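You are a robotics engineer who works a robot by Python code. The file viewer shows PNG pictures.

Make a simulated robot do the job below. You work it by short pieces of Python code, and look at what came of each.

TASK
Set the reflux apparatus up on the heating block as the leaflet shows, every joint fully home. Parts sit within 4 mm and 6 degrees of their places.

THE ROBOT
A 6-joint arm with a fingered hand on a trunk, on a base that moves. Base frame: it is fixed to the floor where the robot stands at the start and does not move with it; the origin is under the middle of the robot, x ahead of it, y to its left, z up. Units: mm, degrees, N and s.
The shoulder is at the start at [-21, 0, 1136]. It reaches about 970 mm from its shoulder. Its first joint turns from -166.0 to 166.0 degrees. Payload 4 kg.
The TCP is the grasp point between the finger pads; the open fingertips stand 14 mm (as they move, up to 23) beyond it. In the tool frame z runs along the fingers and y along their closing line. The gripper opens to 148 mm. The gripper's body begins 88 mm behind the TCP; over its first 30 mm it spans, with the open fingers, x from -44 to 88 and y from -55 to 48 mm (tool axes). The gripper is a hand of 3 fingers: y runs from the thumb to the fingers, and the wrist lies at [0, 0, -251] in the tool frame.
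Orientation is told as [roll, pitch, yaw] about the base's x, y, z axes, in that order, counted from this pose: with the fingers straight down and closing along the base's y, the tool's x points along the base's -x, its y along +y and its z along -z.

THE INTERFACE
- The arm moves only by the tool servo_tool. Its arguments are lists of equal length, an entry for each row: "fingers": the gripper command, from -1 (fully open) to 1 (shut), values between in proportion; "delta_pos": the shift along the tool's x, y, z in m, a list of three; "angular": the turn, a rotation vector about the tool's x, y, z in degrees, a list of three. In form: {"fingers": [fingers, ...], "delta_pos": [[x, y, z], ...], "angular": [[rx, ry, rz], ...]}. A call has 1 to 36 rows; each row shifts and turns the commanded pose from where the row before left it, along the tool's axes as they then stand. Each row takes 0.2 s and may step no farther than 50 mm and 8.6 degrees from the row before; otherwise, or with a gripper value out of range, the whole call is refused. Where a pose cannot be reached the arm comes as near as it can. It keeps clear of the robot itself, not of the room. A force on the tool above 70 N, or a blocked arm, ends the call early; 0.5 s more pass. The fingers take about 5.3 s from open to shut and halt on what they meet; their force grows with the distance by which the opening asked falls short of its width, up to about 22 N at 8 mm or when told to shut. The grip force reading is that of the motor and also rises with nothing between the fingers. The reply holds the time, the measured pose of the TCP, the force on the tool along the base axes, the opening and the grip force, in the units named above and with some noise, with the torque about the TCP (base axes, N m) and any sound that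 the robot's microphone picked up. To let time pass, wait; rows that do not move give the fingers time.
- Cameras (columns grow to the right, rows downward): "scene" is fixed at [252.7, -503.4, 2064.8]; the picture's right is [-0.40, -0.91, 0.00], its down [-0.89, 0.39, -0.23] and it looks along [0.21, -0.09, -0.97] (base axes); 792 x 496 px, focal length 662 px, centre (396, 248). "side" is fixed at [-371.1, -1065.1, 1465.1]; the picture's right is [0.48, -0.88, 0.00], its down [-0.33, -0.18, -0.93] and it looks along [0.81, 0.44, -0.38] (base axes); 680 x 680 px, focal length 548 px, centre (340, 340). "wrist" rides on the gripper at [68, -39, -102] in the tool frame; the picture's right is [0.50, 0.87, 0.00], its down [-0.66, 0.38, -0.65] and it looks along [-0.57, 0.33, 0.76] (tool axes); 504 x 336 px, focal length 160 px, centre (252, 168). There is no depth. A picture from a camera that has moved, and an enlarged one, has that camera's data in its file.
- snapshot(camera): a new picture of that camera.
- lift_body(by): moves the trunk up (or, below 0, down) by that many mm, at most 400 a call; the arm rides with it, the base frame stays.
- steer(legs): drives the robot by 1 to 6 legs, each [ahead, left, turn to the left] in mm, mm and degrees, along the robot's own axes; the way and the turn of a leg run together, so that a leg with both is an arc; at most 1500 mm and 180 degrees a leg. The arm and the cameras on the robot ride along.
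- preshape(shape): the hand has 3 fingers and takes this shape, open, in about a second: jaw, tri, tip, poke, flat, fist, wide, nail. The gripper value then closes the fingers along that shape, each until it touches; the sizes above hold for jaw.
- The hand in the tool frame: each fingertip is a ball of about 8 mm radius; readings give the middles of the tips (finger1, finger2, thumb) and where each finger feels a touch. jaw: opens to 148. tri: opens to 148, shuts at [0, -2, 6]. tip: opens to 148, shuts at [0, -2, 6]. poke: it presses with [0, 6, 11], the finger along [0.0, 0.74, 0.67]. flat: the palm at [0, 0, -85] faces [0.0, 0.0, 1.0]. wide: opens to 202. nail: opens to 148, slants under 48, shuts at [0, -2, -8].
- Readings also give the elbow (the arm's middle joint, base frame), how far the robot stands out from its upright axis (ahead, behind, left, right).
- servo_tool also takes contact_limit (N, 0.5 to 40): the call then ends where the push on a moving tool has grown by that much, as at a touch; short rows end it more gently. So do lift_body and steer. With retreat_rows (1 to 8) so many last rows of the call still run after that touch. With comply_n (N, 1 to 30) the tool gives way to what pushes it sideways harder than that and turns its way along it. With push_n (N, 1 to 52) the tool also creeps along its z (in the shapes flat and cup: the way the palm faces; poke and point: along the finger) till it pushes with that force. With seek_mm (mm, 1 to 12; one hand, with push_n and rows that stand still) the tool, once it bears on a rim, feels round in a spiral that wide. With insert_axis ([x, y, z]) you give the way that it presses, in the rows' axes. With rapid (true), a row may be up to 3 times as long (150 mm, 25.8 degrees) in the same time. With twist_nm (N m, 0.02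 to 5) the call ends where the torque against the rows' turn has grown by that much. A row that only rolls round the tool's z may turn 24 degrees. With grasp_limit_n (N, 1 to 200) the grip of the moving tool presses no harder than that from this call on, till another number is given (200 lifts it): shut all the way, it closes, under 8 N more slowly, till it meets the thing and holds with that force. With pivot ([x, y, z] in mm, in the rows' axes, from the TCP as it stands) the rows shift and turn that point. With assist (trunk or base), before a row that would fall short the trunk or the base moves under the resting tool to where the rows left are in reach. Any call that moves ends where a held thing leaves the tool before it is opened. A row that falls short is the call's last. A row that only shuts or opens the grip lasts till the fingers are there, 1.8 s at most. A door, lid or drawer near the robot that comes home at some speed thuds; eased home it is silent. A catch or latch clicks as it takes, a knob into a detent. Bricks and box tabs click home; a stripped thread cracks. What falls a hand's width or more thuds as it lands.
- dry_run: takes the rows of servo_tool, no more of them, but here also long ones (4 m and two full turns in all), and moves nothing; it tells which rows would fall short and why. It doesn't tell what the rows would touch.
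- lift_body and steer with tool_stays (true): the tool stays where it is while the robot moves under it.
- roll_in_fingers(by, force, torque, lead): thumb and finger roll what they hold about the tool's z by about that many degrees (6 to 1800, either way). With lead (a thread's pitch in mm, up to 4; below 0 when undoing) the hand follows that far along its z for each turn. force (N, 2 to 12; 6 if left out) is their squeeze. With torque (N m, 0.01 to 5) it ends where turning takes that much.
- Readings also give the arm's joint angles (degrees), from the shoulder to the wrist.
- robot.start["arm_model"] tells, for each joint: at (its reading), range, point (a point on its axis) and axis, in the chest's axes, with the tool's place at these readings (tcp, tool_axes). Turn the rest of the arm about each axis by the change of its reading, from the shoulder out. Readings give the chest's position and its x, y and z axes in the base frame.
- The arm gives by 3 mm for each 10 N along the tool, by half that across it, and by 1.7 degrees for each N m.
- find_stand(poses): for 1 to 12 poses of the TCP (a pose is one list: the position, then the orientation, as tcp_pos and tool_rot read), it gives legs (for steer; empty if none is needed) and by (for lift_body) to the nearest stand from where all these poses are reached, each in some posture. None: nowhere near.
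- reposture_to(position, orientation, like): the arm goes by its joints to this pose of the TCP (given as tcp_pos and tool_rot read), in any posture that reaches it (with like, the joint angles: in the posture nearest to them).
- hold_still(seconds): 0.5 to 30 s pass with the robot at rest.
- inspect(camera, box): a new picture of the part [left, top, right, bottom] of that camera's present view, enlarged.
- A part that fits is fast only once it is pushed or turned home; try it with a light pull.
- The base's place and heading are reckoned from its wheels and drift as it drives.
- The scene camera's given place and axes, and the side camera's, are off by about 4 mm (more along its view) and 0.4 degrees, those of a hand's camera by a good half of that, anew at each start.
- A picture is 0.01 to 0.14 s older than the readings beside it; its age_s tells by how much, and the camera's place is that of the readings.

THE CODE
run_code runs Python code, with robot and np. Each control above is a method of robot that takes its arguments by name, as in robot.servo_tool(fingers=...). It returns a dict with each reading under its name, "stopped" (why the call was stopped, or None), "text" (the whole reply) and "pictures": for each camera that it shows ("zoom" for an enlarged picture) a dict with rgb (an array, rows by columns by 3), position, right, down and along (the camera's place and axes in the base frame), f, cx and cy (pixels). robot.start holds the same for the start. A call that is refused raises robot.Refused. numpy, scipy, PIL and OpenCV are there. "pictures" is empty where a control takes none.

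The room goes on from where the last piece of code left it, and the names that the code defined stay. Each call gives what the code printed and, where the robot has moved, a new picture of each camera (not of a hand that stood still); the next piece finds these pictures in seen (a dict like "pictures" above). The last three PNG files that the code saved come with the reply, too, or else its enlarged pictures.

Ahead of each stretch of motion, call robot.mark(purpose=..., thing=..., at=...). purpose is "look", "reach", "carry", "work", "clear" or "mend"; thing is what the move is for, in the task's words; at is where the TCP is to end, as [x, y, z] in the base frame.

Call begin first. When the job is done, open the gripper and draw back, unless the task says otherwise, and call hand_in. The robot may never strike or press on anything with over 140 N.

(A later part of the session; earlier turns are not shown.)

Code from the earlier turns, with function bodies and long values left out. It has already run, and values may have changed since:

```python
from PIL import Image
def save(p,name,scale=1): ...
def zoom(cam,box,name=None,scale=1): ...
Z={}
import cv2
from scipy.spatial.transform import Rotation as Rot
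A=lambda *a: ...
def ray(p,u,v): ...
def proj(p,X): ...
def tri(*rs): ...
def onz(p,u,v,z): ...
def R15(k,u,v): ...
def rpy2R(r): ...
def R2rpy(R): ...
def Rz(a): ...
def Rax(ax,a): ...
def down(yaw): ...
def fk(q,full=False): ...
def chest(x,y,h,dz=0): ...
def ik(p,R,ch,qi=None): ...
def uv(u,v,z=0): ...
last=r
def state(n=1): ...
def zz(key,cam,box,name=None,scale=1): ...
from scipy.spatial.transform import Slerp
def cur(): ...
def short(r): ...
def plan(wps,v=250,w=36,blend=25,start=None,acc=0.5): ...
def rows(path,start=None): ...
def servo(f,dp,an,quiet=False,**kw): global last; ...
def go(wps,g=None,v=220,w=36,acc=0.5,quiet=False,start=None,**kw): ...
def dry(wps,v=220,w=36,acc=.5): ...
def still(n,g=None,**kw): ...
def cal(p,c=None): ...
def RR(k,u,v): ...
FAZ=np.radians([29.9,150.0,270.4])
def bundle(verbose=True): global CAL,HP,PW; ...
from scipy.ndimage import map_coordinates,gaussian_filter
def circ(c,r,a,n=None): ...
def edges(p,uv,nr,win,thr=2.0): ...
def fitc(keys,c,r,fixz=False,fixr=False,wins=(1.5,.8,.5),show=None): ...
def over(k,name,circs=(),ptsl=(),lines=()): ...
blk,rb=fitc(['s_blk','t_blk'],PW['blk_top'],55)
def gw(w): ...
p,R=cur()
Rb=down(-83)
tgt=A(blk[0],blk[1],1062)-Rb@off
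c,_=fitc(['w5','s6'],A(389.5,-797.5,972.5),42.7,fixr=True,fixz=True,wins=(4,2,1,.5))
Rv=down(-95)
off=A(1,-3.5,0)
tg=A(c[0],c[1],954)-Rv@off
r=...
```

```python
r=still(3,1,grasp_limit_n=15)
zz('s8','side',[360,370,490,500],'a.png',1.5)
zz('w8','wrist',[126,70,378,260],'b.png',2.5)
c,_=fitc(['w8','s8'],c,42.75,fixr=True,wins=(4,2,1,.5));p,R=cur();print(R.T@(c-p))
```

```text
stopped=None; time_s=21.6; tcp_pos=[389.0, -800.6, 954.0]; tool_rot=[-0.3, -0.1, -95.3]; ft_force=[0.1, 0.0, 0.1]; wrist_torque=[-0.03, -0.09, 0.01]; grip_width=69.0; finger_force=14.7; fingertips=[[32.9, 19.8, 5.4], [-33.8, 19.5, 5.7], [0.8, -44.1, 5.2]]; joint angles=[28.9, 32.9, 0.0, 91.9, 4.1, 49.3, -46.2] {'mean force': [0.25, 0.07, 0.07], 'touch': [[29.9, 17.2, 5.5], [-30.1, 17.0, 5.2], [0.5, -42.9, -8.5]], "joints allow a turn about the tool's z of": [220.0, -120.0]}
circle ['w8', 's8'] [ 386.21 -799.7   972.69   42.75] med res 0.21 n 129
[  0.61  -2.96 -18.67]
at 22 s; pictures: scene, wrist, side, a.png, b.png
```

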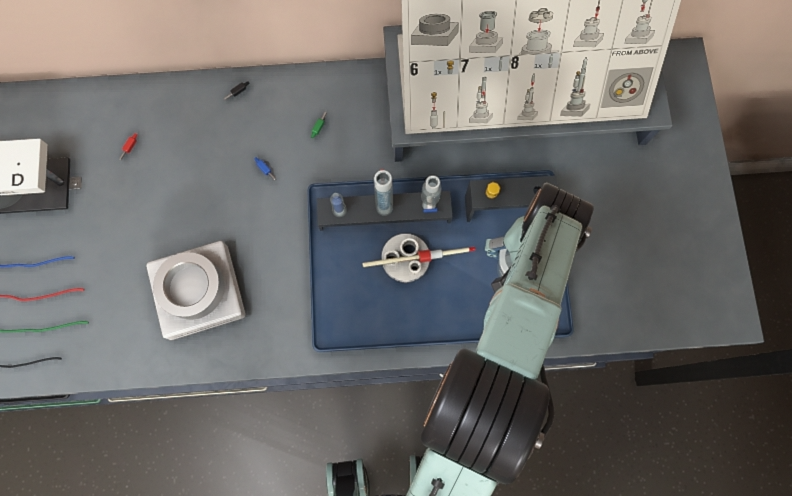

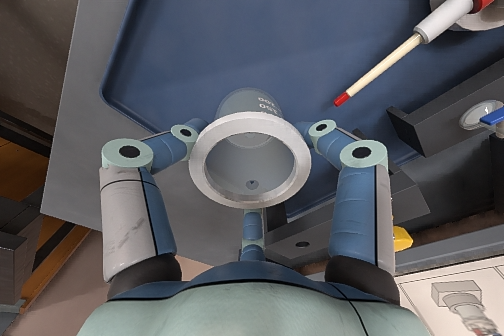

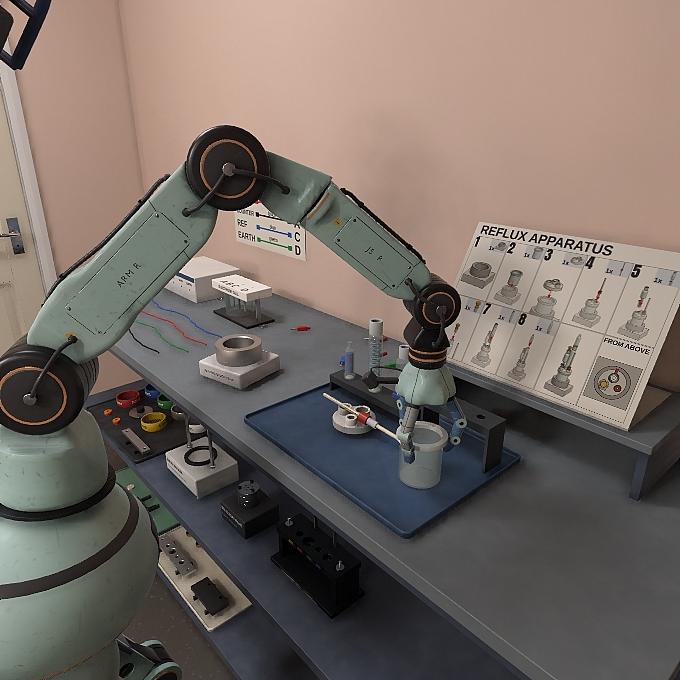

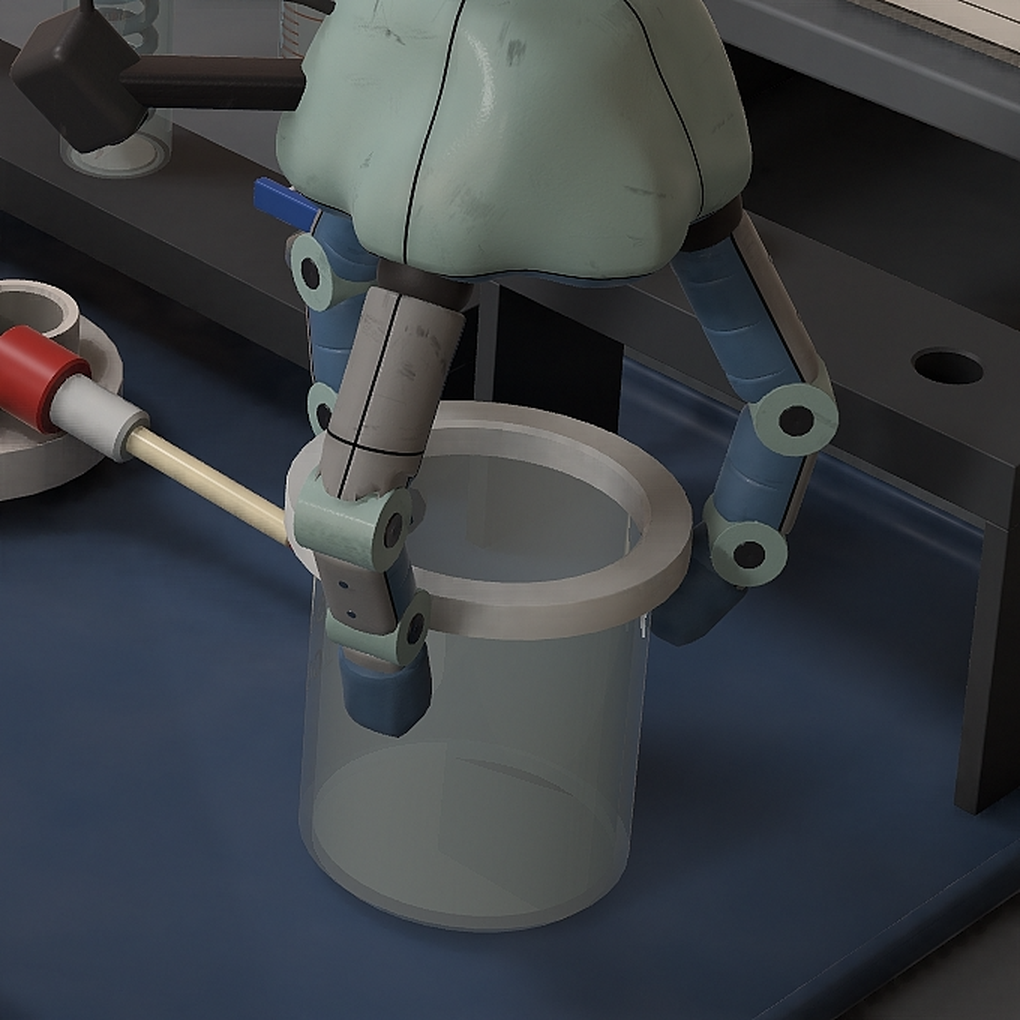

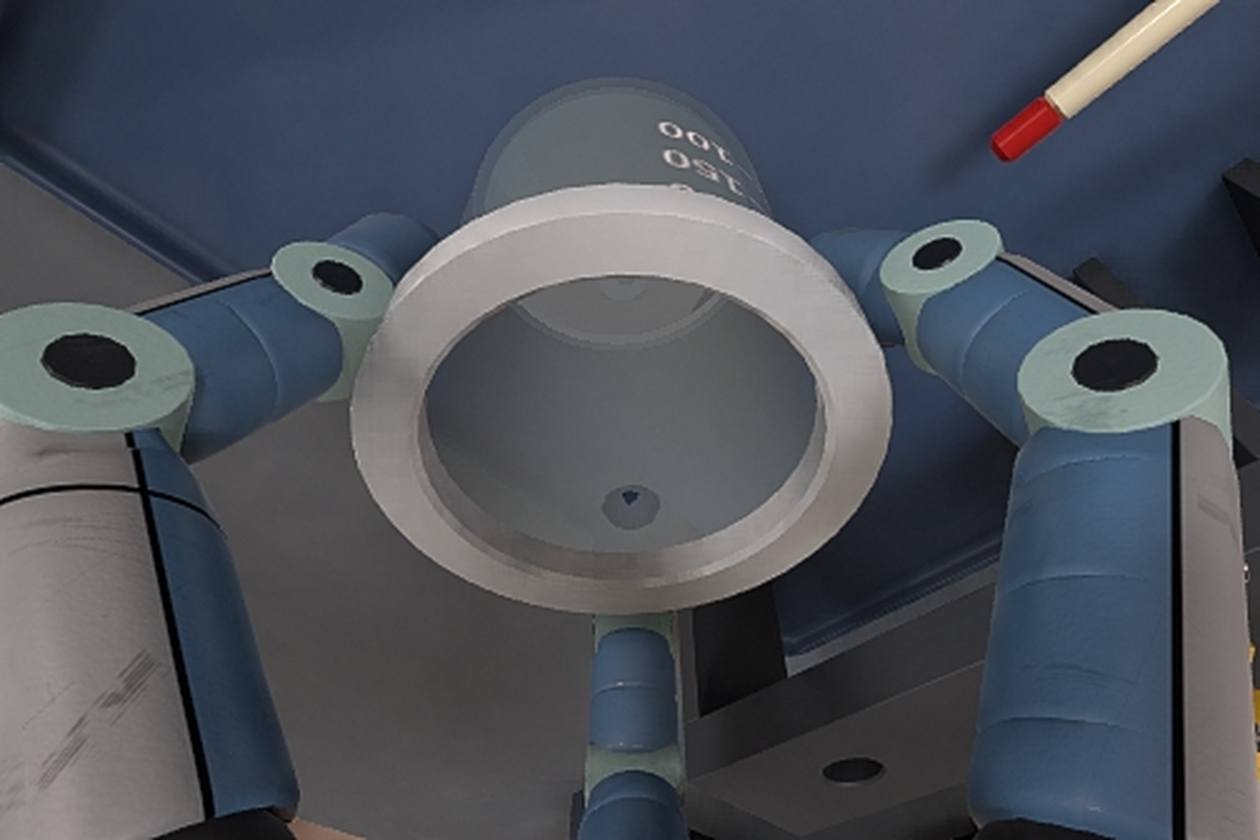

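```python
off=A(1.0,-3.5,0)
p,R=cur();Rb=down(-83)
tgt=A(blk[0],blk[1],1045)-Rb@off
robot.mark(purpose='carry',thing='reaction vessel',at=(tgt-A(0,0,45)).tolist())
r=go([(p+A(-3,2,55),None,80),(p+A(5,60,105),down(-93)),(tgt+A(-25,-55,18),down(-84)),(tgt,Rb,120)],v=200,acc=.6)
zz('s9','side',[180,260,310,390],'a.png',1.5)
zz('w9','wrist',[126,50,378,240],'b.png',2.5)
```

```text
stopped=None; time_s=26.7; tcp_pos=[579.7, -262.8, 1047.7]; tool_rot=[-0.1, 0.0, -82.9]; ft_force=[0.3, 0.4, -2.2]; wrist_torque=[-0.03, -0.01, 0.0]; grip_width=67.7; finger_force=15.6; fingertips=[[32.7, 21.6, 5.3], [-33.6, 20.9, 6.0], [-0.5, -43.0, 4.6]]; joint angles=[-34.2, 28.9, 0.0, 82.5, -4.3, 62.9, 8.7] {'touch': [[29.0, 18.6, 5.5], [-28.8, 18.9, 6.1], [0.9, -41.0, -6.7]], "joints allow a turn about the tool's z of": [160.0, -180.0]}
at 27 s; pictures: scene, wrist, side, a.png, b.png
```

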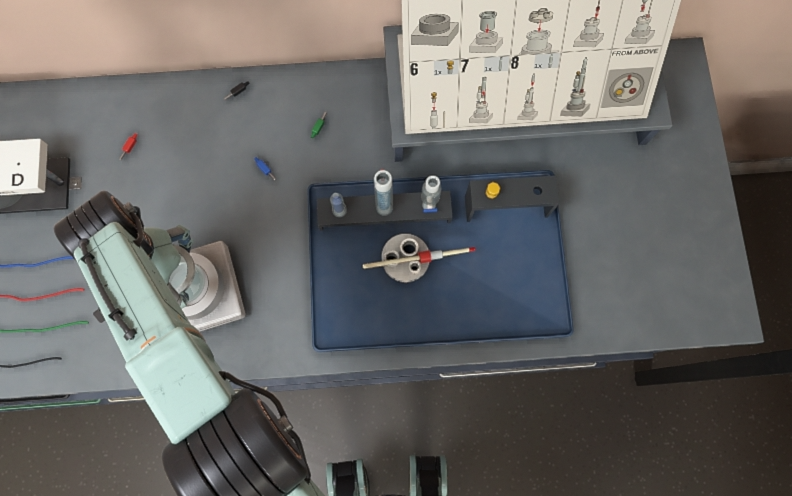

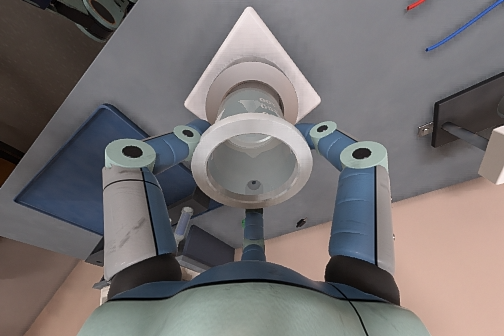

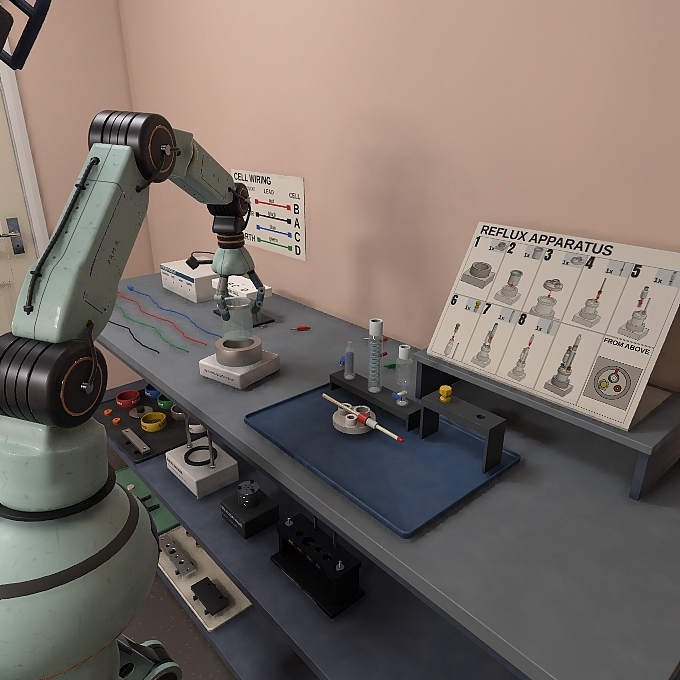

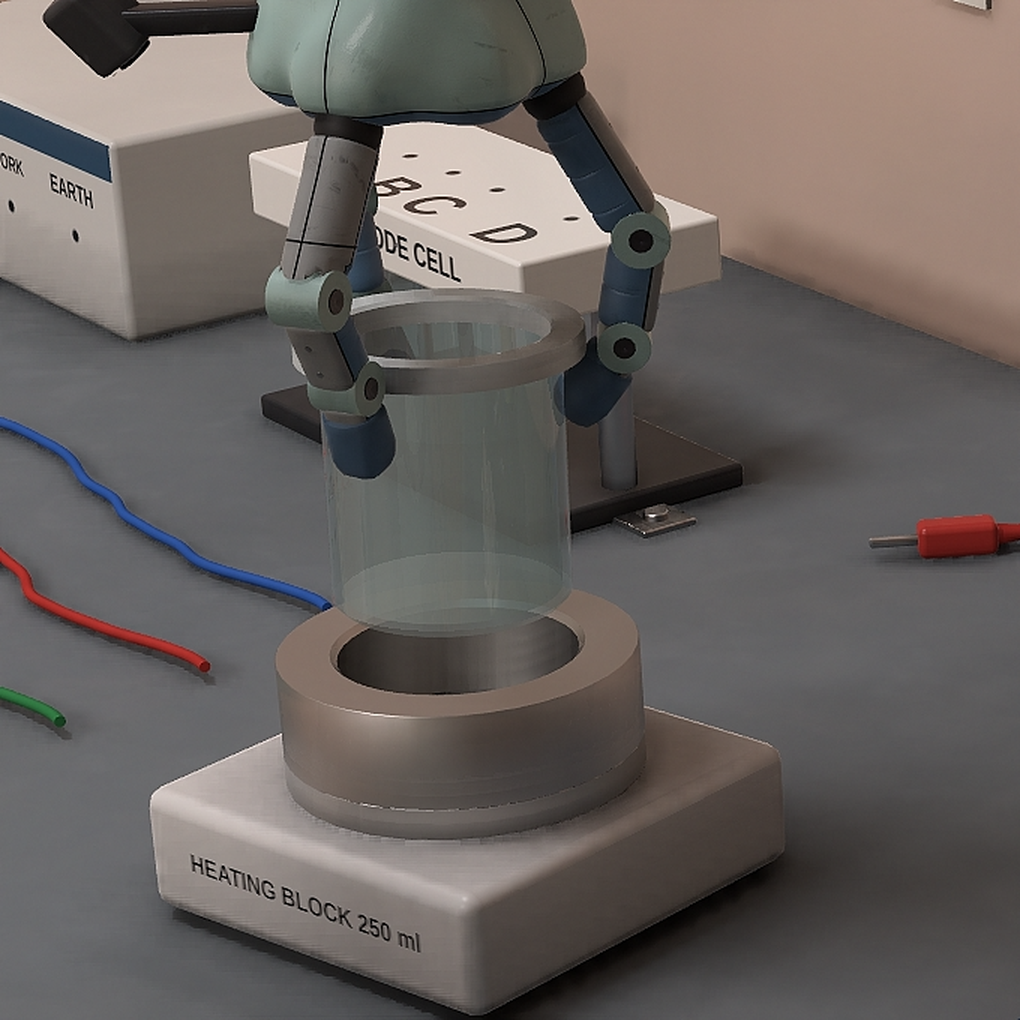

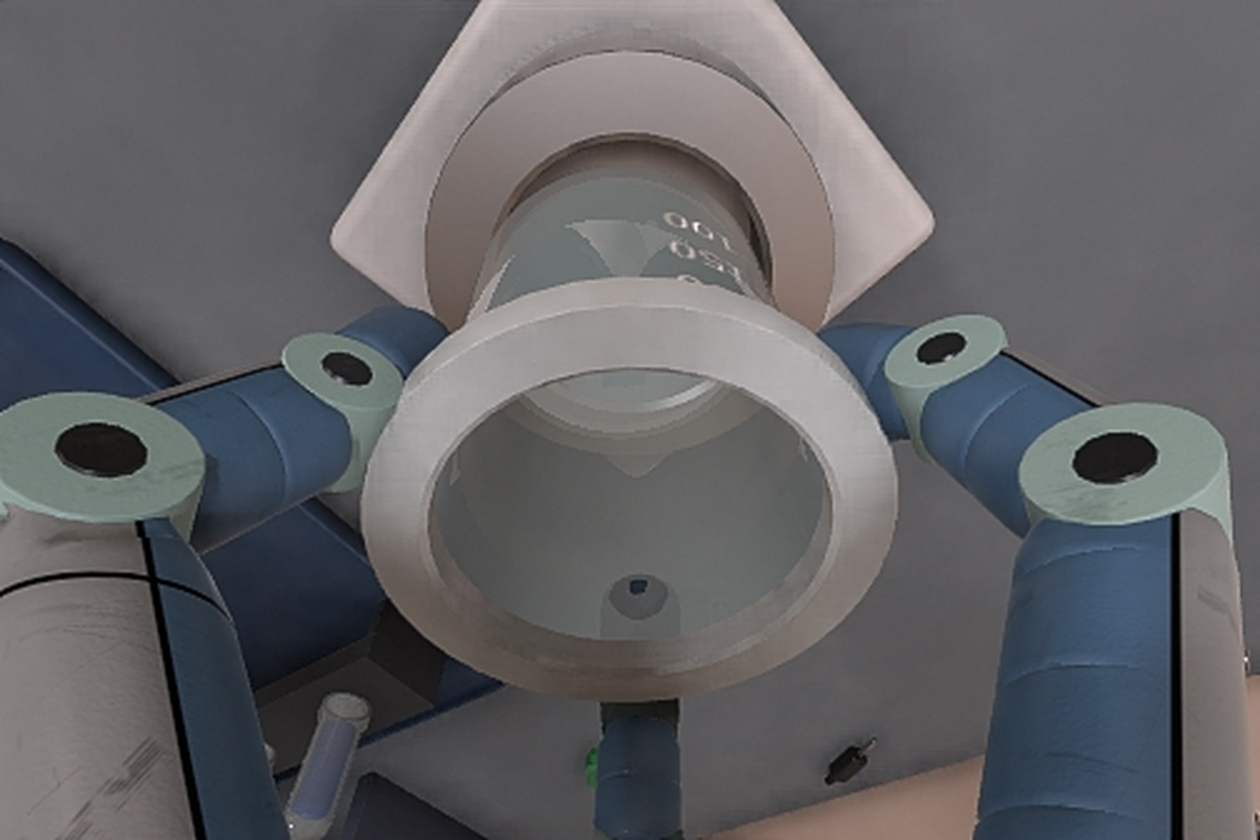

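```python
zz('t9','scene',[115,220,267,315],'c.png',1.5)
p,R=cur()
fitc(['w9'],blk,54.7,fixz=True,wins=(3,1.5,.8,.5));fitc(['w9'],blk,38.5,fixz=True,fixr=True,wins=(1.2,.8,.5))
ct,_=fitc(['w9','s9'],p+R@A(1,-2,-19),42.75,fixr=True,wins=(3,2,1,.5))
ct2,_=fitc(['t9','s9'],ct,42.75,fixr=True,wins=(2,1,.5))
ct3,_=fitc(['w9'],ct,42.8,fixr=True,wins=(2,1,.5))
cb,_=fitc(['w9','s9'],ct-A(0,0,83),35.9,fixr=True,wins=(2,1,.5))
cb2,_=fitc(['t9','s9'],ct-A(0,0,83),35.9,fixr=True,wins=(2,1,.5))
for k,n in(('s9','a.png'),('w9','b.png'),('t9','c.png')): over(k,n,[(blk,54.7),(ct,42.75),(cb,35.9)])
```

```text
circle ['w9'] [ 576.91 -261.56  963.29   54.23] med res 0.17 n 100
circle ['w9'] [ 576.96 -261.85  963.29   38.5 ] med res 0.18 n 91
circle ['w9', 's9'] [ 578.01 -262.86 1063.95   42.75] med res 0.23 n 156
circle ['t9', 's9'] [ 576.96 -264.71 1064.44   42.75] med res 0.16 n 140
circle ['w9'] [ 577.28 -262.79 1063.71   42.8 ] med res 0.22 n 89
circle ['w9', 's9'] [ 578.58 -262.54  980.63   35.9 ] med res 0.24 n 128
circle ['t9', 's9'] [ 576.34 -263.06  981.29   35.9 ] med res 0.17 n 134
at 27 s; pictures: a.png, b.png, c.png
```

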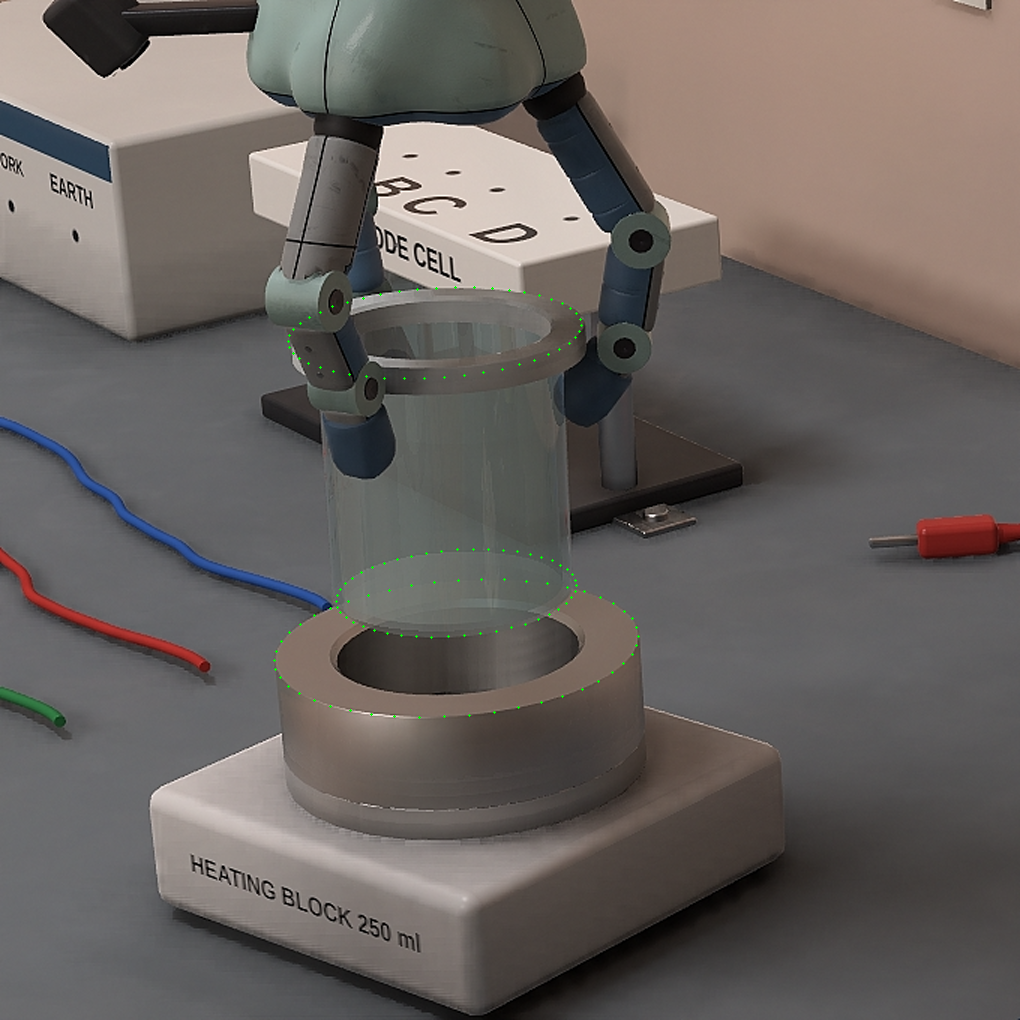

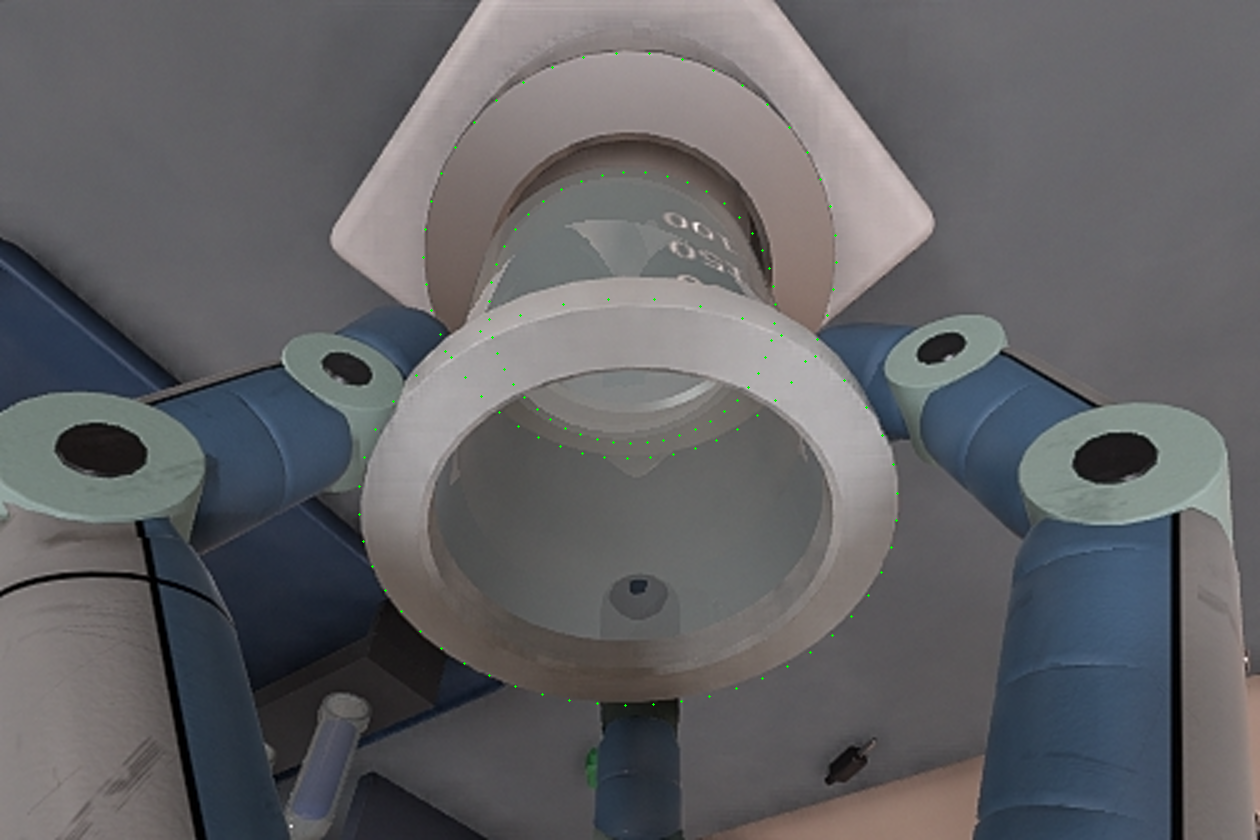

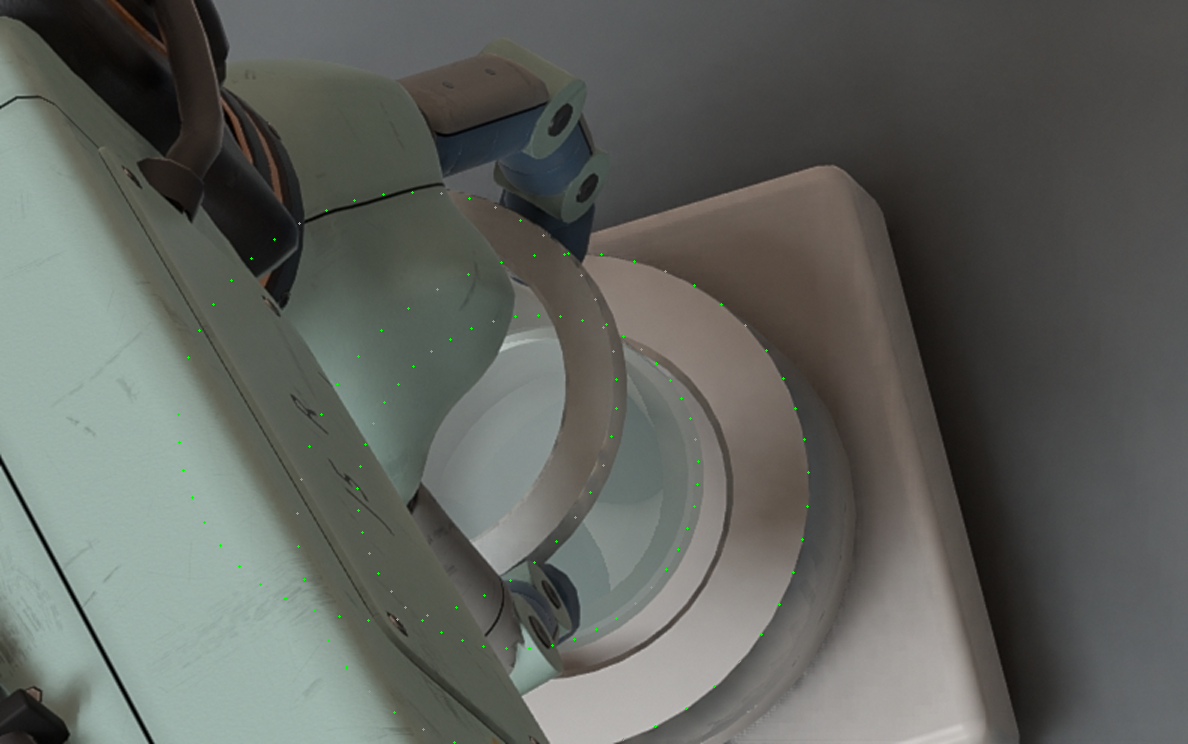

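```python
from scipy.optimize import minimize
def model_pts(feats,c,n,campos):
    P=[];T=[]
    for f in feats:
        if f[0]=='c':
            m=max(16,int(f[1]*1.6));a=np.linspace(0,2*np.pi,m,endpoint=False)
            if len(f)>3:   # only the half that faces (1) or faces away from (-1) the camera
                d=campos-c;d-=n*(d@n);d/=np.linalg.norm(d);e=np.cross(n,d);a=np.linspace(-1.3,1.3,m//2)+(0 if f[3]>0 else np.pi)
                q=c+n*f[2]+f[1]*(np.cos(a)[:,None]*d+np.sin(a)[:,None]*e)
            else: q=circ(c+n*f[2],f[1],a,n)
            P.append(q);T.append(np.cross(n,q-c-n*f[2])/f[1])
        else:
            d=campos-c;d-=n*(d@n);D=np.linalg.norm(d);d/=D;e=np.cross(n,d);k=min(f[1]/D,.99);hs=np.linspace(f[2],f[3],max(4,int(abs(f[3]-f[2])/2.5)))
            for s in(-1,1):
                P.append(c+hs[:,None]*n+f[1]*(k*d+s*np.sqrt(1-k*k)*e));T.append(np.tile(n,(len(hs),1)))
    return np.vstack(P),np.vstack(T)
def fitbody(keys,feats,c,n=A(0,0,1),spread=(2,2),starts=10,free=(0,1,2,3,4),names=None,seed=0):
    c=np.array(c,float);n=n/np.linalg.norm(n);e1=np.cross(A(0,1,0),n) if abs(n[1])<.9 else np.cross(A(0,0,1),n);e1/=np.linalg.norm(e1);e2=np.cross(n,e1);free=list(free)
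    Cs=[cal(Z[k]) for k in keys];GR={}
    for lv,smm in enumerate((.9,.25)):
        for i,p in enumerate(Cs):
            mm=((c-p['position'])@p['along'])/p['f'];s=max(smm/mm,.8);im=np.asarray(p['rgb']).astype('float32');im=cv2.GaussianBlur(im,(0,0),s)
            GR[lv,i]=(cv2.Sobel(im,cv2.CV_32F,1,0)/8*s*2.5,cv2.Sobel(im,cv2.CV_32F,0,1)/8*s*2.5)
    def pose(y):
        x=np.zeros(5);x[free]=y;m=n+np.radians(x[3])*e1+np.radians(x[4])*e2;return c+x[:3],m/np.linalg.norm(m)
    def sc(y,lv):
        cc,m=pose(y);S=0;N=0
        for i,p in enumerate(Cs):
            P,T=model_pts(feats,cc,m,p['position'].copy());u=proj(p,P);t=proj(p,P+.1*T)-u;t/=np.linalg.norm(t,axis=1)[:,None]+1e-12
            gx,gy=[np.stack([map_coordinates(g[...,ch],[u[:,1]-.5,u[:,0]-.5],order=1) for ch in range(3)],-1) for g in GR[lv,i]]
            g=np.linalg.norm(gx*t[:,1:2]-gy*t[:,0:1],axis=1)-np.linalg.norm(gx*t[:,0:1]+gy*t[:,1:2],axis=1);g=np.maximum(g,0);S+=(g/(g+25)).sum();N+=len(g)
        return -S/N
    rng=np.random.default_rng(seed);out=[];sp=np.array([spread[0]]*3+[spread[1]]*2)[free]
    for k in range(starts):
        y=rng.normal(size=len(free))*sp*(k>0)
        for lv,st in((0,1.),(1,.3)):
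            s=minimize(sc,y,args=(lv,),method='Nelder-Mead',options=dict(xatol=.03,fatol=2e-4,initial_simplex=np.vstack([y,y+st*np.eye(len(y))]),maxfev=300));y=s.x
        out.append((s.fun,y))
    out.sort(key=lambda a:a[0]);cc,m=pose(out[0][1])
    print('body',keys,cc,'axis(deg)',np.degrees(m[:2]) if m[2]>.8 else m,'scores',np.round([-o[0] for o in out[:4]],3).tolist())
    if names:
        for k,p,nm in zip(keys,Cs,names):
            s=p['scale'];im=cv2.resize(np.asarray(p['rgb']).astype('uint8'),None,fx=s,fy=s,interpolation=cv2.INTER_CUBIC)
            u=proj(p,model_pts(feats,cc,m,p['position'].copy())[0])*s
            for q in u: cv2.circle(im,(int(q[0]),int(q[1])),1,(0,255,0),-1)
            lo=np.clip(u.min(0)-40,0,None).astype(int);hi=(u.max(0)+40).astype(int)
            Image.fromarray(im[lo[1]:hi[1],lo[0]:hi[0]]).save(nm)
    return cc,m
VES=[('c',42.8,85),('c',32.7,83.7),('c',42.8,77,1),('c',32.6,77,-1),('s',35.9,4,70),('c',35.9,2)]
import time;t0=time.time()
cb,nb=fitbody(['s9','w9','t9'],VES,A(576,-263,979),A(.03,0,1),names=['a.png','b.png','c.png'],spread=(1,1));print(time.time()-t0)
```

```text
body ['s9', 'w9', 't9'] [ 575.88 -263.06  979.51] axis(deg) [1.95 0.14] scores [0.249, 0.249, 0.249, 0.249]
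4.052066802978516
at 27 s; pictures: a.png, b.png, c.png
```

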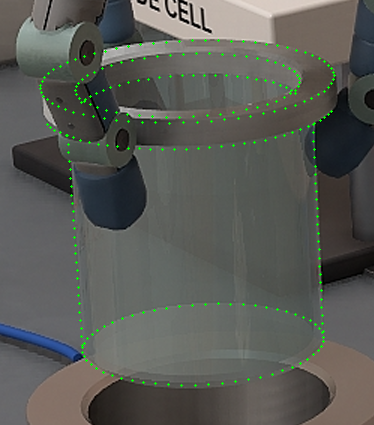

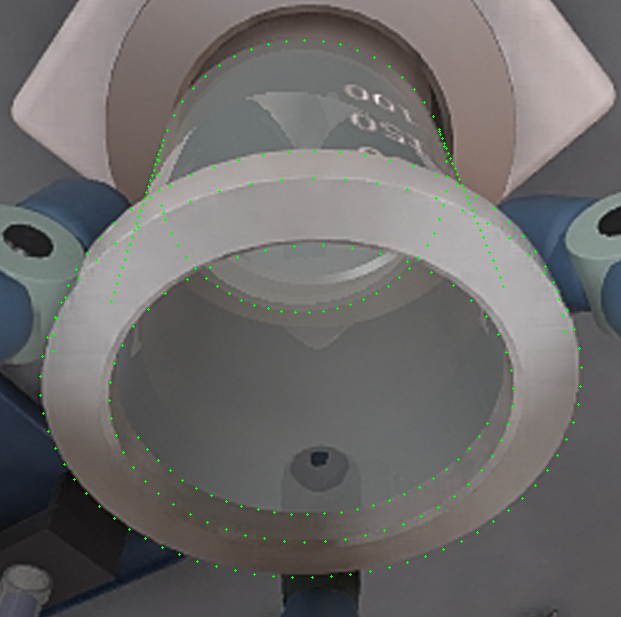

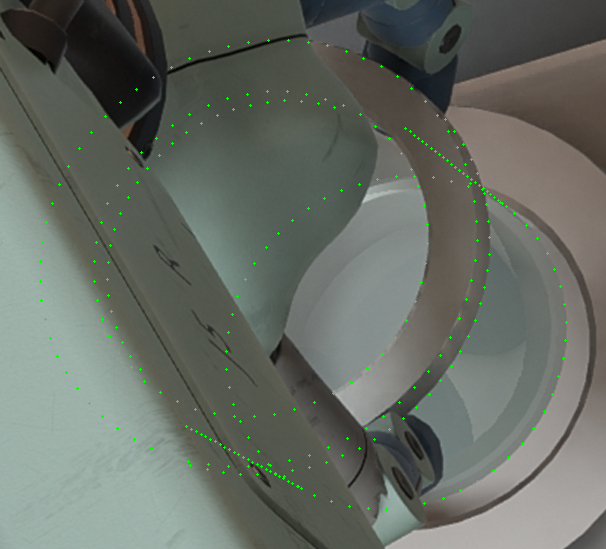

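```python
def align(c,n,target,yaw=0,nt=A(0,0,1)):
    p,R=cur();ax=np.cross(n,nt);Q=Rz(yaw)@Rot.from_rotvec(ax/max(np.linalg.norm(ax),1e-9)*np.arctan2(np.linalg.norm(ax),n@nt)).as_matrix()
    return np.asarray(target)+Q@(p-c),Q@R
pt,Rt=align(cb,nb,A(577.3,-262.1,967))
robot.mark(purpose='carry',thing='reaction vessel',at=(pt-A(0,0,34)).tolist())
r=go([(pt,Rt),(pt-A(0,0,37),Rt)],v=24,acc=.2,contact_limit=6)
print(pt-A(0,0,34),R2rpy(Rt))
zz('s10','side',[180,260,310,390],'a.png',1.5);zz('w10','wrist',[126,50,378,240],'b.png',2.5);zz('t10','scene',[115,220,267,315],None,1.5)
cb,nb=fitbody(['s10','w10','t10'],VES,A(577.3,-262.1,last['tcp_pos'][2]-68),spread=(1,1),starts=5)
```

```text
stopped=stopped in row 12: the force on the tool changed by as much as was asked; the commanded pose now lies on the row's line, as far along as the tool got; time_s=29.8; tcp_pos=[580.1, -263.8, 1001.0]; tool_rot=[2.2, -0.2, -83.0]; ft_force=[-0.4, 0.2, 1.6]; wrist_torque=[0.04, -0.05, -0.04]; grip_width=67.3; finger_force=15.2; fingertips=[[32.7, 21.6, 5.3], [-33.6, 22.0, 5.9], [-0.5, -43.0, 4.6]]; joint angles=[-34.2, 30.5, 0.0, 88.1, -5.4, 53.6, 9.7] {'touch': [[29.4, 19.0, 5.8], [-28.8, 19.6, 5.8], [1.0, -41.2, -6.1]], "joints allow a turn about the tool's z of": [160.0, -180.0], 'stopped in row 12': "the force on the tool changed by as much as was asked; the commanded pose now lies on the row's line, as far along as the tool got"}
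[ 578.79 -262.   1001.28] [  1.85  -0.11 -82.9 ]
body ['s10', 'w10', 't10'] [ 578.03 -261.95  933.88] axis(deg) [-0.11 -0.19] scores [0.233, 0.233, 0.233, 0.233]
at 30 s; pictures: scene, wrist, side, a.png, b.png
```

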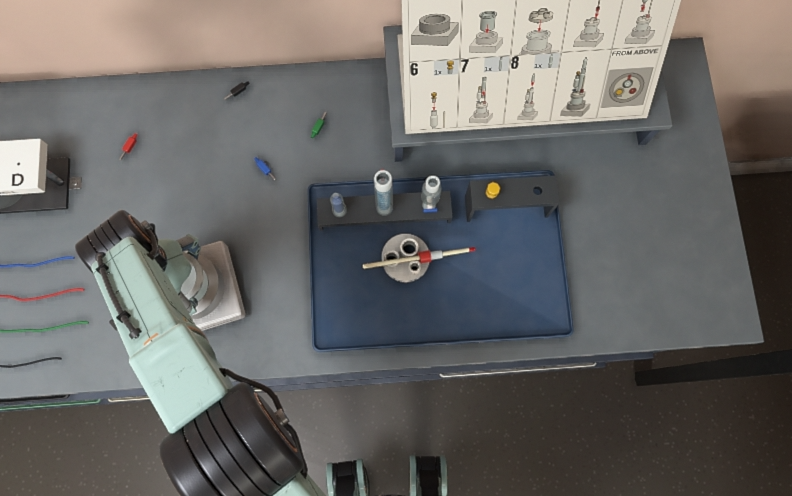

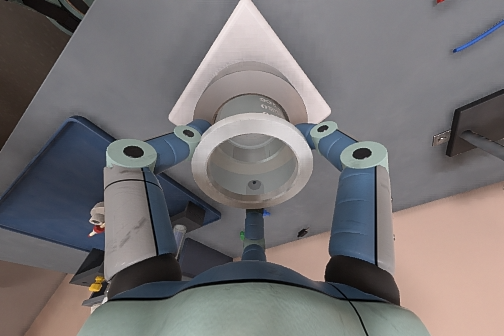

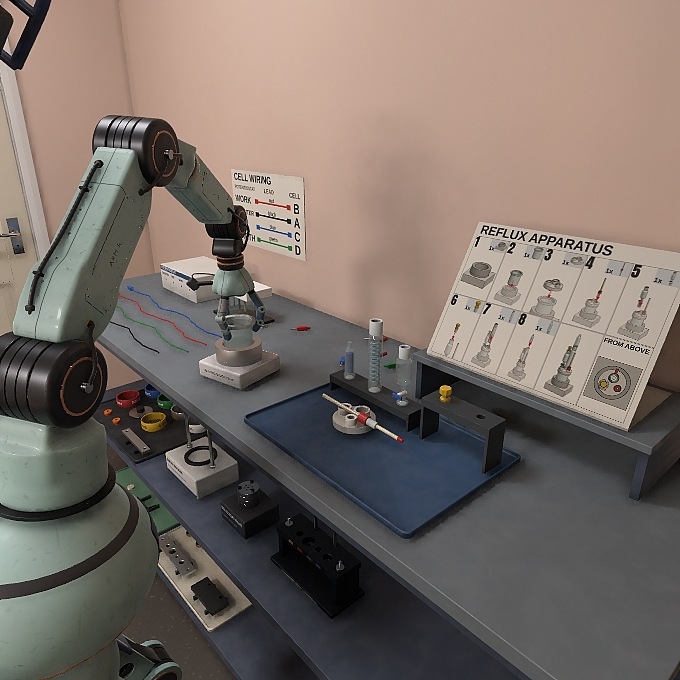

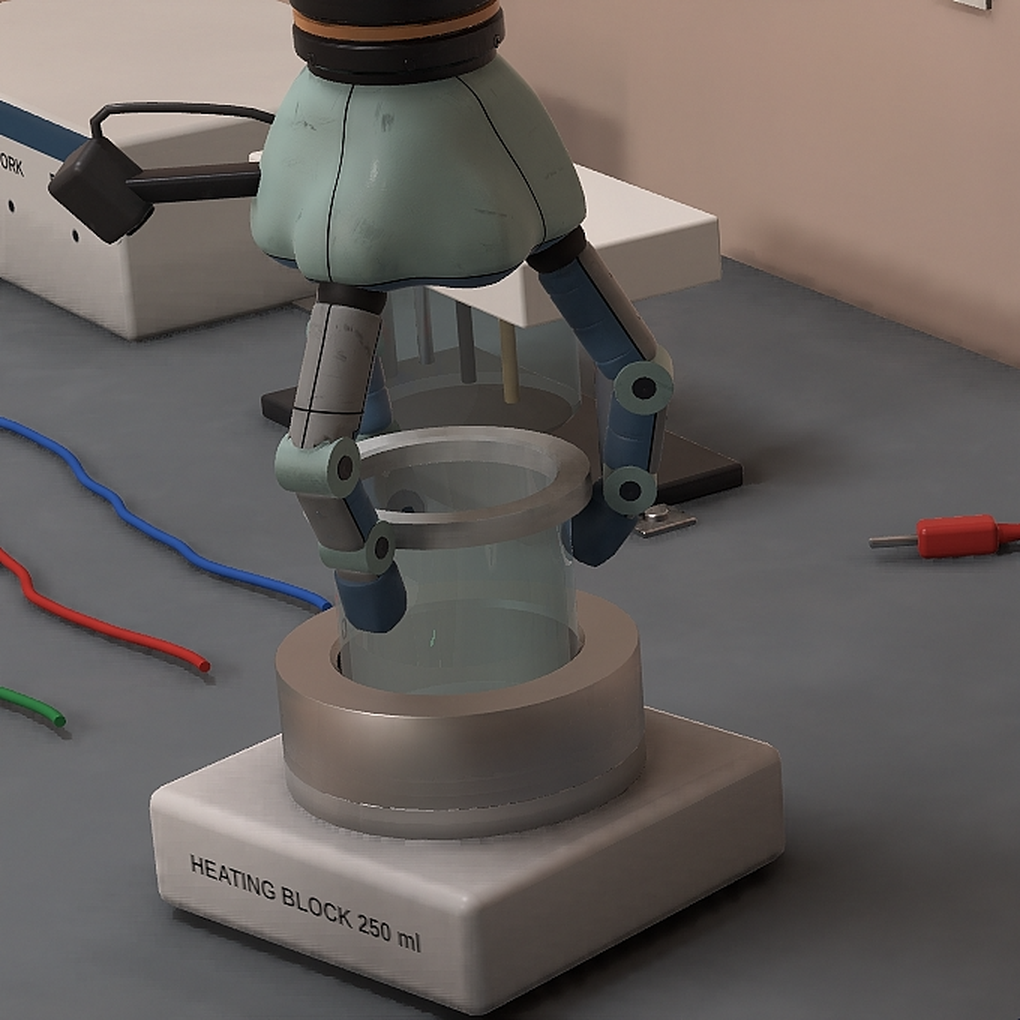

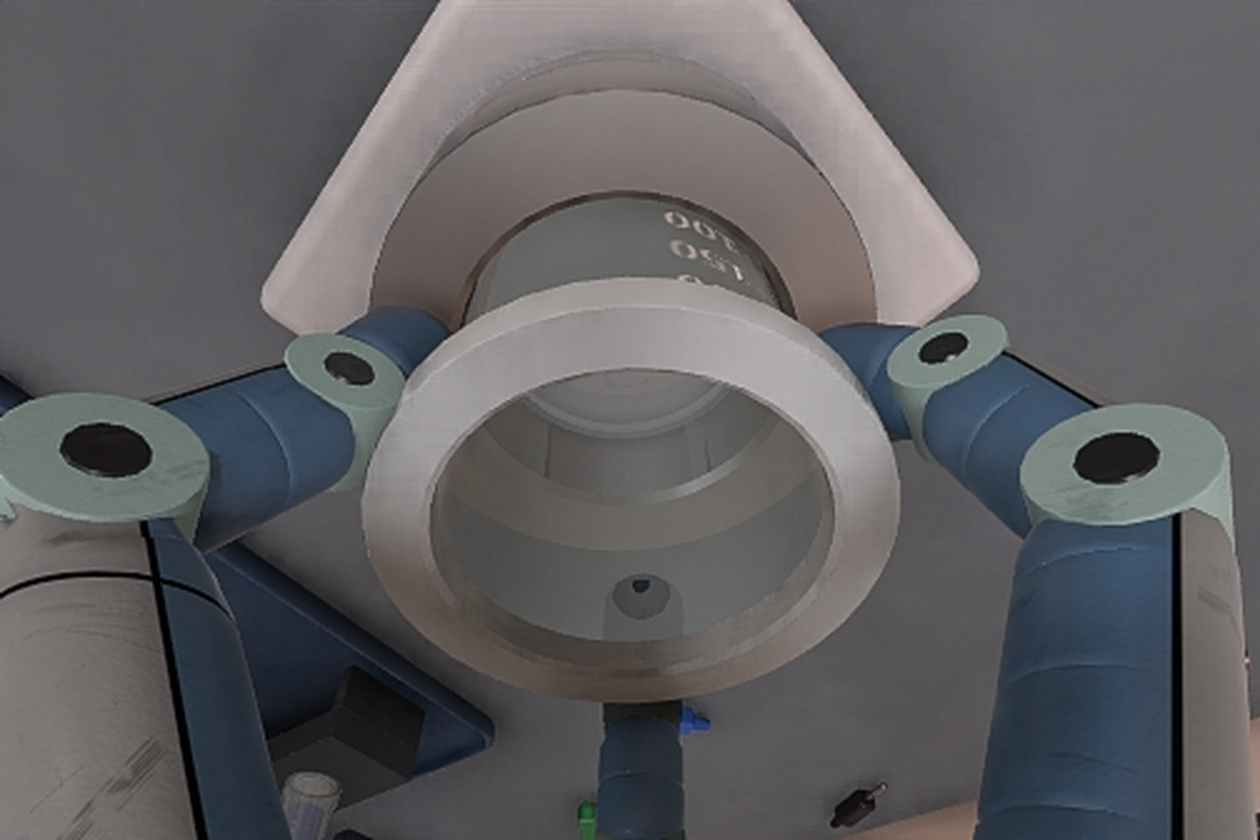

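```python
zz('s_th','side',[312,372,412,472],None,1.5);zz('t_th','scene',[352,215,484,298],None,1.5)
top=PW['th_top'];n=top-PW['th_redtip0'];n/=np.linalg.norm(n)
def along_axis(k,u,v,c,n):
    o,d=RR(k,u,v);X,_=tri((o,d),(c,n));return (X-c)@n
print([round(along_axis('t_lid',*q,top,n),1) for q in [(99,448),(604,374),(711,357),(815,342),(1050,308),(1110,299)]])
TH=[('s',3.5,24,118),('s',10.7,2,18),('s',7,-18,-2),('s',3.5,-66,-23),('c',3.3,121),('c',10.7,1,1),('c',10.7,20,1),('c',3.5,-68,1),('c',7,-19,1)]
cth,nth=fitbody(['s_th','t_th'],TH,top-121*n,n,spread=(.7,.4),starts=6,names=['a.png','b.png'])
print('az',np.degrees(np.arctan2(nth[1],nth[0])),'elev',np.degrees(np.arcsin(nth[2])))
NB,_=fitc(['s_th','t_th'],PW['neck_big'],16);NM,_=fitc(['s_th','t_th'],PW['neck_mid'],13.5);NS,_=fitc(['s_th','t_th'],PW['neck_small'],11)
LC,_=fitc(['s_th','t_th'],A(481,-625.5,909),42.8,wins=(3,1.5,.8,.5));fitc(['s_th','t_th'],LC-A(0,0,12),42.8,fixr=True)
for q in (NB,NM,NS): d=q-LC;print(np.linalg.norm(d[:2]),np.degrees(np.arctan2(d[1],d[0])))
HOLE,_=fitc(['s_rack2','t_rack2'],PW['hole'],8.2);fitc(['s_rack2','t_rack2'],PW['hole']-A(0,0,1),7.3,wins=(.5,.4))
for q,r_ in((NB,12.3),(NM,9.8),(NS,7.3)): fitc(['s_th','t_th'],q-A(0,0,1),r_,wins=(.6,.4))
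```

```text
[np.float64(0.5), np.float64(-100.2), np.float64(-121.9), np.float64(-143.1), np.float64(-191.5), np.float64(-203.9)]
body ['s_th', 't_th'] [ 464.24 -664.74  918.34] axis(deg) [0.22 0.97 0.13] scores [0.592, 0.592, 0.592, 0.592]
az 76.98858011675296 elev 7.295092633128566
circle ['s_th', 't_th'] [ 492.72 -636.1   922.56   16.02] med res 0.06 n 220
circle ['s_th', 't_th'] [ 488.37 -599.95  922.58   13.48] med res 0.06 n 201
circle ['s_th', 't_th'] [ 456.82 -630.56  922.57   11.13] med res 0.07 n 228
circle ['s_th', 't_th'] [ 481.84 -624.36  908.29   42.78] med res 0.06 n 201
circle ['s_th', 't_th'] [ 481.79 -624.39  894.89   42.8 ] med res 0.07 n 142
16.008065602822963 -47.18695611895516
25.275347710131253 75.01167372581916
25.77580062272542 -166.09610152228356
circle ['s_rack2', 't_rack2'] [ 484.14 -872.42  975.68    7.49] med res 0.08 n 219
circle ['s_rack2', 't_rack2'] [ 484.15 -872.45  975.69    7.48] med res 0.07 n 199
circle ['s_th', 't_th'] [ 492.77 -636.11  921.37   12.13] med res 0.07 n 226
circle ['s_th', 't_th'] [ 488.35 -599.95  921.36    9.67] med res 0.06 n 187
circle ['s_th', 't_th'] [ 456.91 -630.62  921.44    7.15] med res 0.07 n 233
at 30 s; pictures: a.png, b.png
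```

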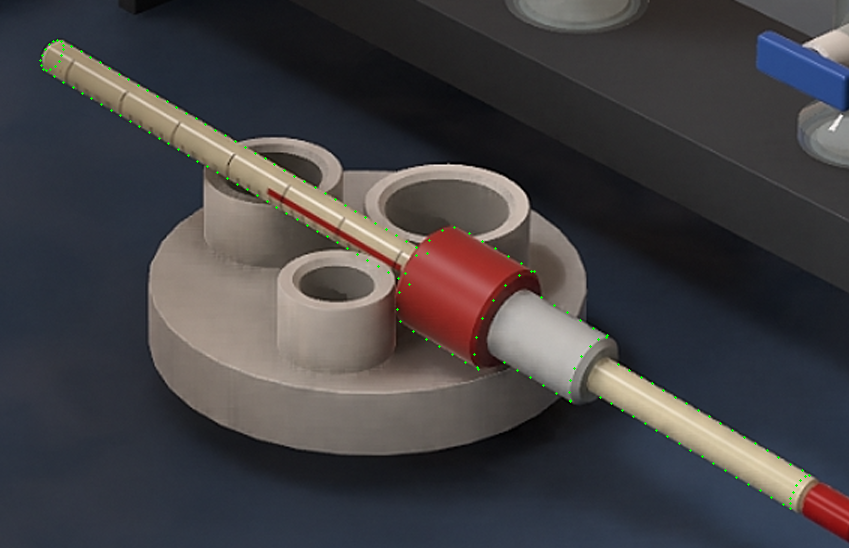

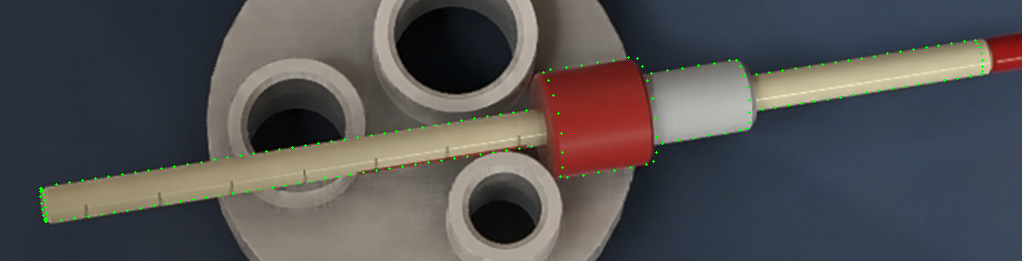

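```python
def hand_spheres(w):
    r=w/2+8;S=[]
    rd=np.interp(r,[8,20,40,60,82],[24,35,52,68,78]);rm=np.interp(r,[8,20,40,60,82],[42,49,60,66,66])
    for a in FAZ:
        e=A(np.cos(a),np.sin(a),0);ch=[e*r+A(0,0,6),e*rd+A(0,0,-14),e*rm+A(0,0,-45),e*38+A(0,0,-90)]
        for i in range(3):
            for t in np.linspace(0,1,4,endpoint=False): S.append((ch[i]*(1-t)+ch[i+1]*t,[8.5,10.5,11.5][i],'finger'))
    S+=[(A(0,0,-112),52,'palm'),(A(0,0,-160),36,'body'),(A(0,0,-200),45,'body'),(A(0,0,-251),60,'wrist'),(A(75,-43,-110),22,'cam')]
    return S
OB={'vessel':((578,-262),43,1019),'ring':((577.4,-262),55,963),'base':((577.4,-262),99,923),'dry':((603.9,-549.7),13,1011),'cond':((575.6,-624.4),16,1083),'fun':((548,-699.3),17,1051),'stop':((512,-797.5),12,1002),'neckM':((488.4,-600),13.5,922.6),'lid':((481.8,-624.4),43,908.3),'tray':((480,-620),400,893)}
def clear(p,R,w,ob=None):
    out={}
    for c,r,nm in hand_spheres(w):
        q=p+R@c
        for k,(xy,rr,zt) in (ob or OB).items():
            dh=np.hypot(q[0]-xy[0],q[1]-xy[1])-rr;dz=q[2]-zt
            d=(np.hypot(max(dh,0),max(dz,0)) if max(dh,dz)>0 else max(dh,dz))-r
            if k not in out or d<out[k][0]: out[k]=(round(float(d)),nm)
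    return out
def check(wps,w,start=None,**kw):
    path=plan(wps,start=start,**kw);ch=(np.array(last['chest position']),np.array(last['chest axes']).T);q=np.array(last['joint angles']);best={};Q=[]
    for i,(p,R) in enumerate(path):
        q,e=ik(p,R,ch,q);Q.append(q)
        if e>.5: print('short',i,e)
        for k,v in clear(p,R,w(i) if callable(w) else w).items():
            if k not in best or v[0]<best[k][0]: best[k]=v+(i,)
    Q=np.array(Q);print(len(path),'rows; q end',Q[-1],'max step',abs(np.diff(Q,axis=0)).max(0));print(best)
def sph(az,el): az,el=np.radians([az,el]);return A(np.cos(az)*np.cos(el),np.sin(az)*np.cos(el),np.sin(el))
def tool_from(back,thumb):
    z=-back;y=-(thumb-z*(thumb@z));y/=np.linalg.norm(y);return np.array([np.cross(y,z),y,z]).T
Rg=tool_from(sph(92,26),A(0,0,1));PINCH=A(0.3,-2,6)
pg=cth+92*nth-Rg@PINCH;ppre=pg+nth*22+A(0,0,14)
p,R=cur()
def sl(Ra,Rb,t): return Slerp([0,1],Rot.from_matrix([Ra,Rb]))(t).as_matrix()
wps=[(p+A(0,0,55),None,100),(A(505,-440,1035),sl(R,Rg,.55)),(ppre,Rg)]
check(wps,lambda i:max(26,104-max(0,i-4)*5.6));print(clear(pg,Rg,26),pg,R2rpy(Rg));dry(wps)
```

```text
20 rows; q end [-27.89  40.74   0.   111.46 -76.32  70.88 -22.52] max step [0.74 2.01 0.   2.7  6.37 3.37 4.31]
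{'vessel': (3, 'finger', 7), 'ring': (25, 'finger', 0), 'base': (65, 'finger', 0), 'dry': (62, 'finger', 17), 'cond': (77, 'finger', 19), 'fun': (123, 'finger', 19), 'stop': (215, 'finger', 19), 'neckM': (33, 'finger', 19), 'lid': (34, 'finger', 19), 'tray': (34, 'finger', 19)}
{'vessel': (30, 'wrist'), 'ring': (48, 'wrist'), 'base': (62, 'wrist'), 'dry': (60, 'finger'), 'cond': (66, 'finger'), 'fun': (106, 'finger'), 'stop': (195, 'finger'), 'neckM': (12, 'finger'), 'lid': (8, 'finger'), 'tray': (17, 'finger')} [ 484.87 -569.55  930.86] [-64.   0.   2.]
20 every row is in reach
fingertips at the last pose, as now bent (base frame): [[456.0, -544.0, 924.0], [522.0, -541.0, 924.0], [491.0, -570.0, 983.0]]
at 30 s; pictures: scene, wrist, side
```

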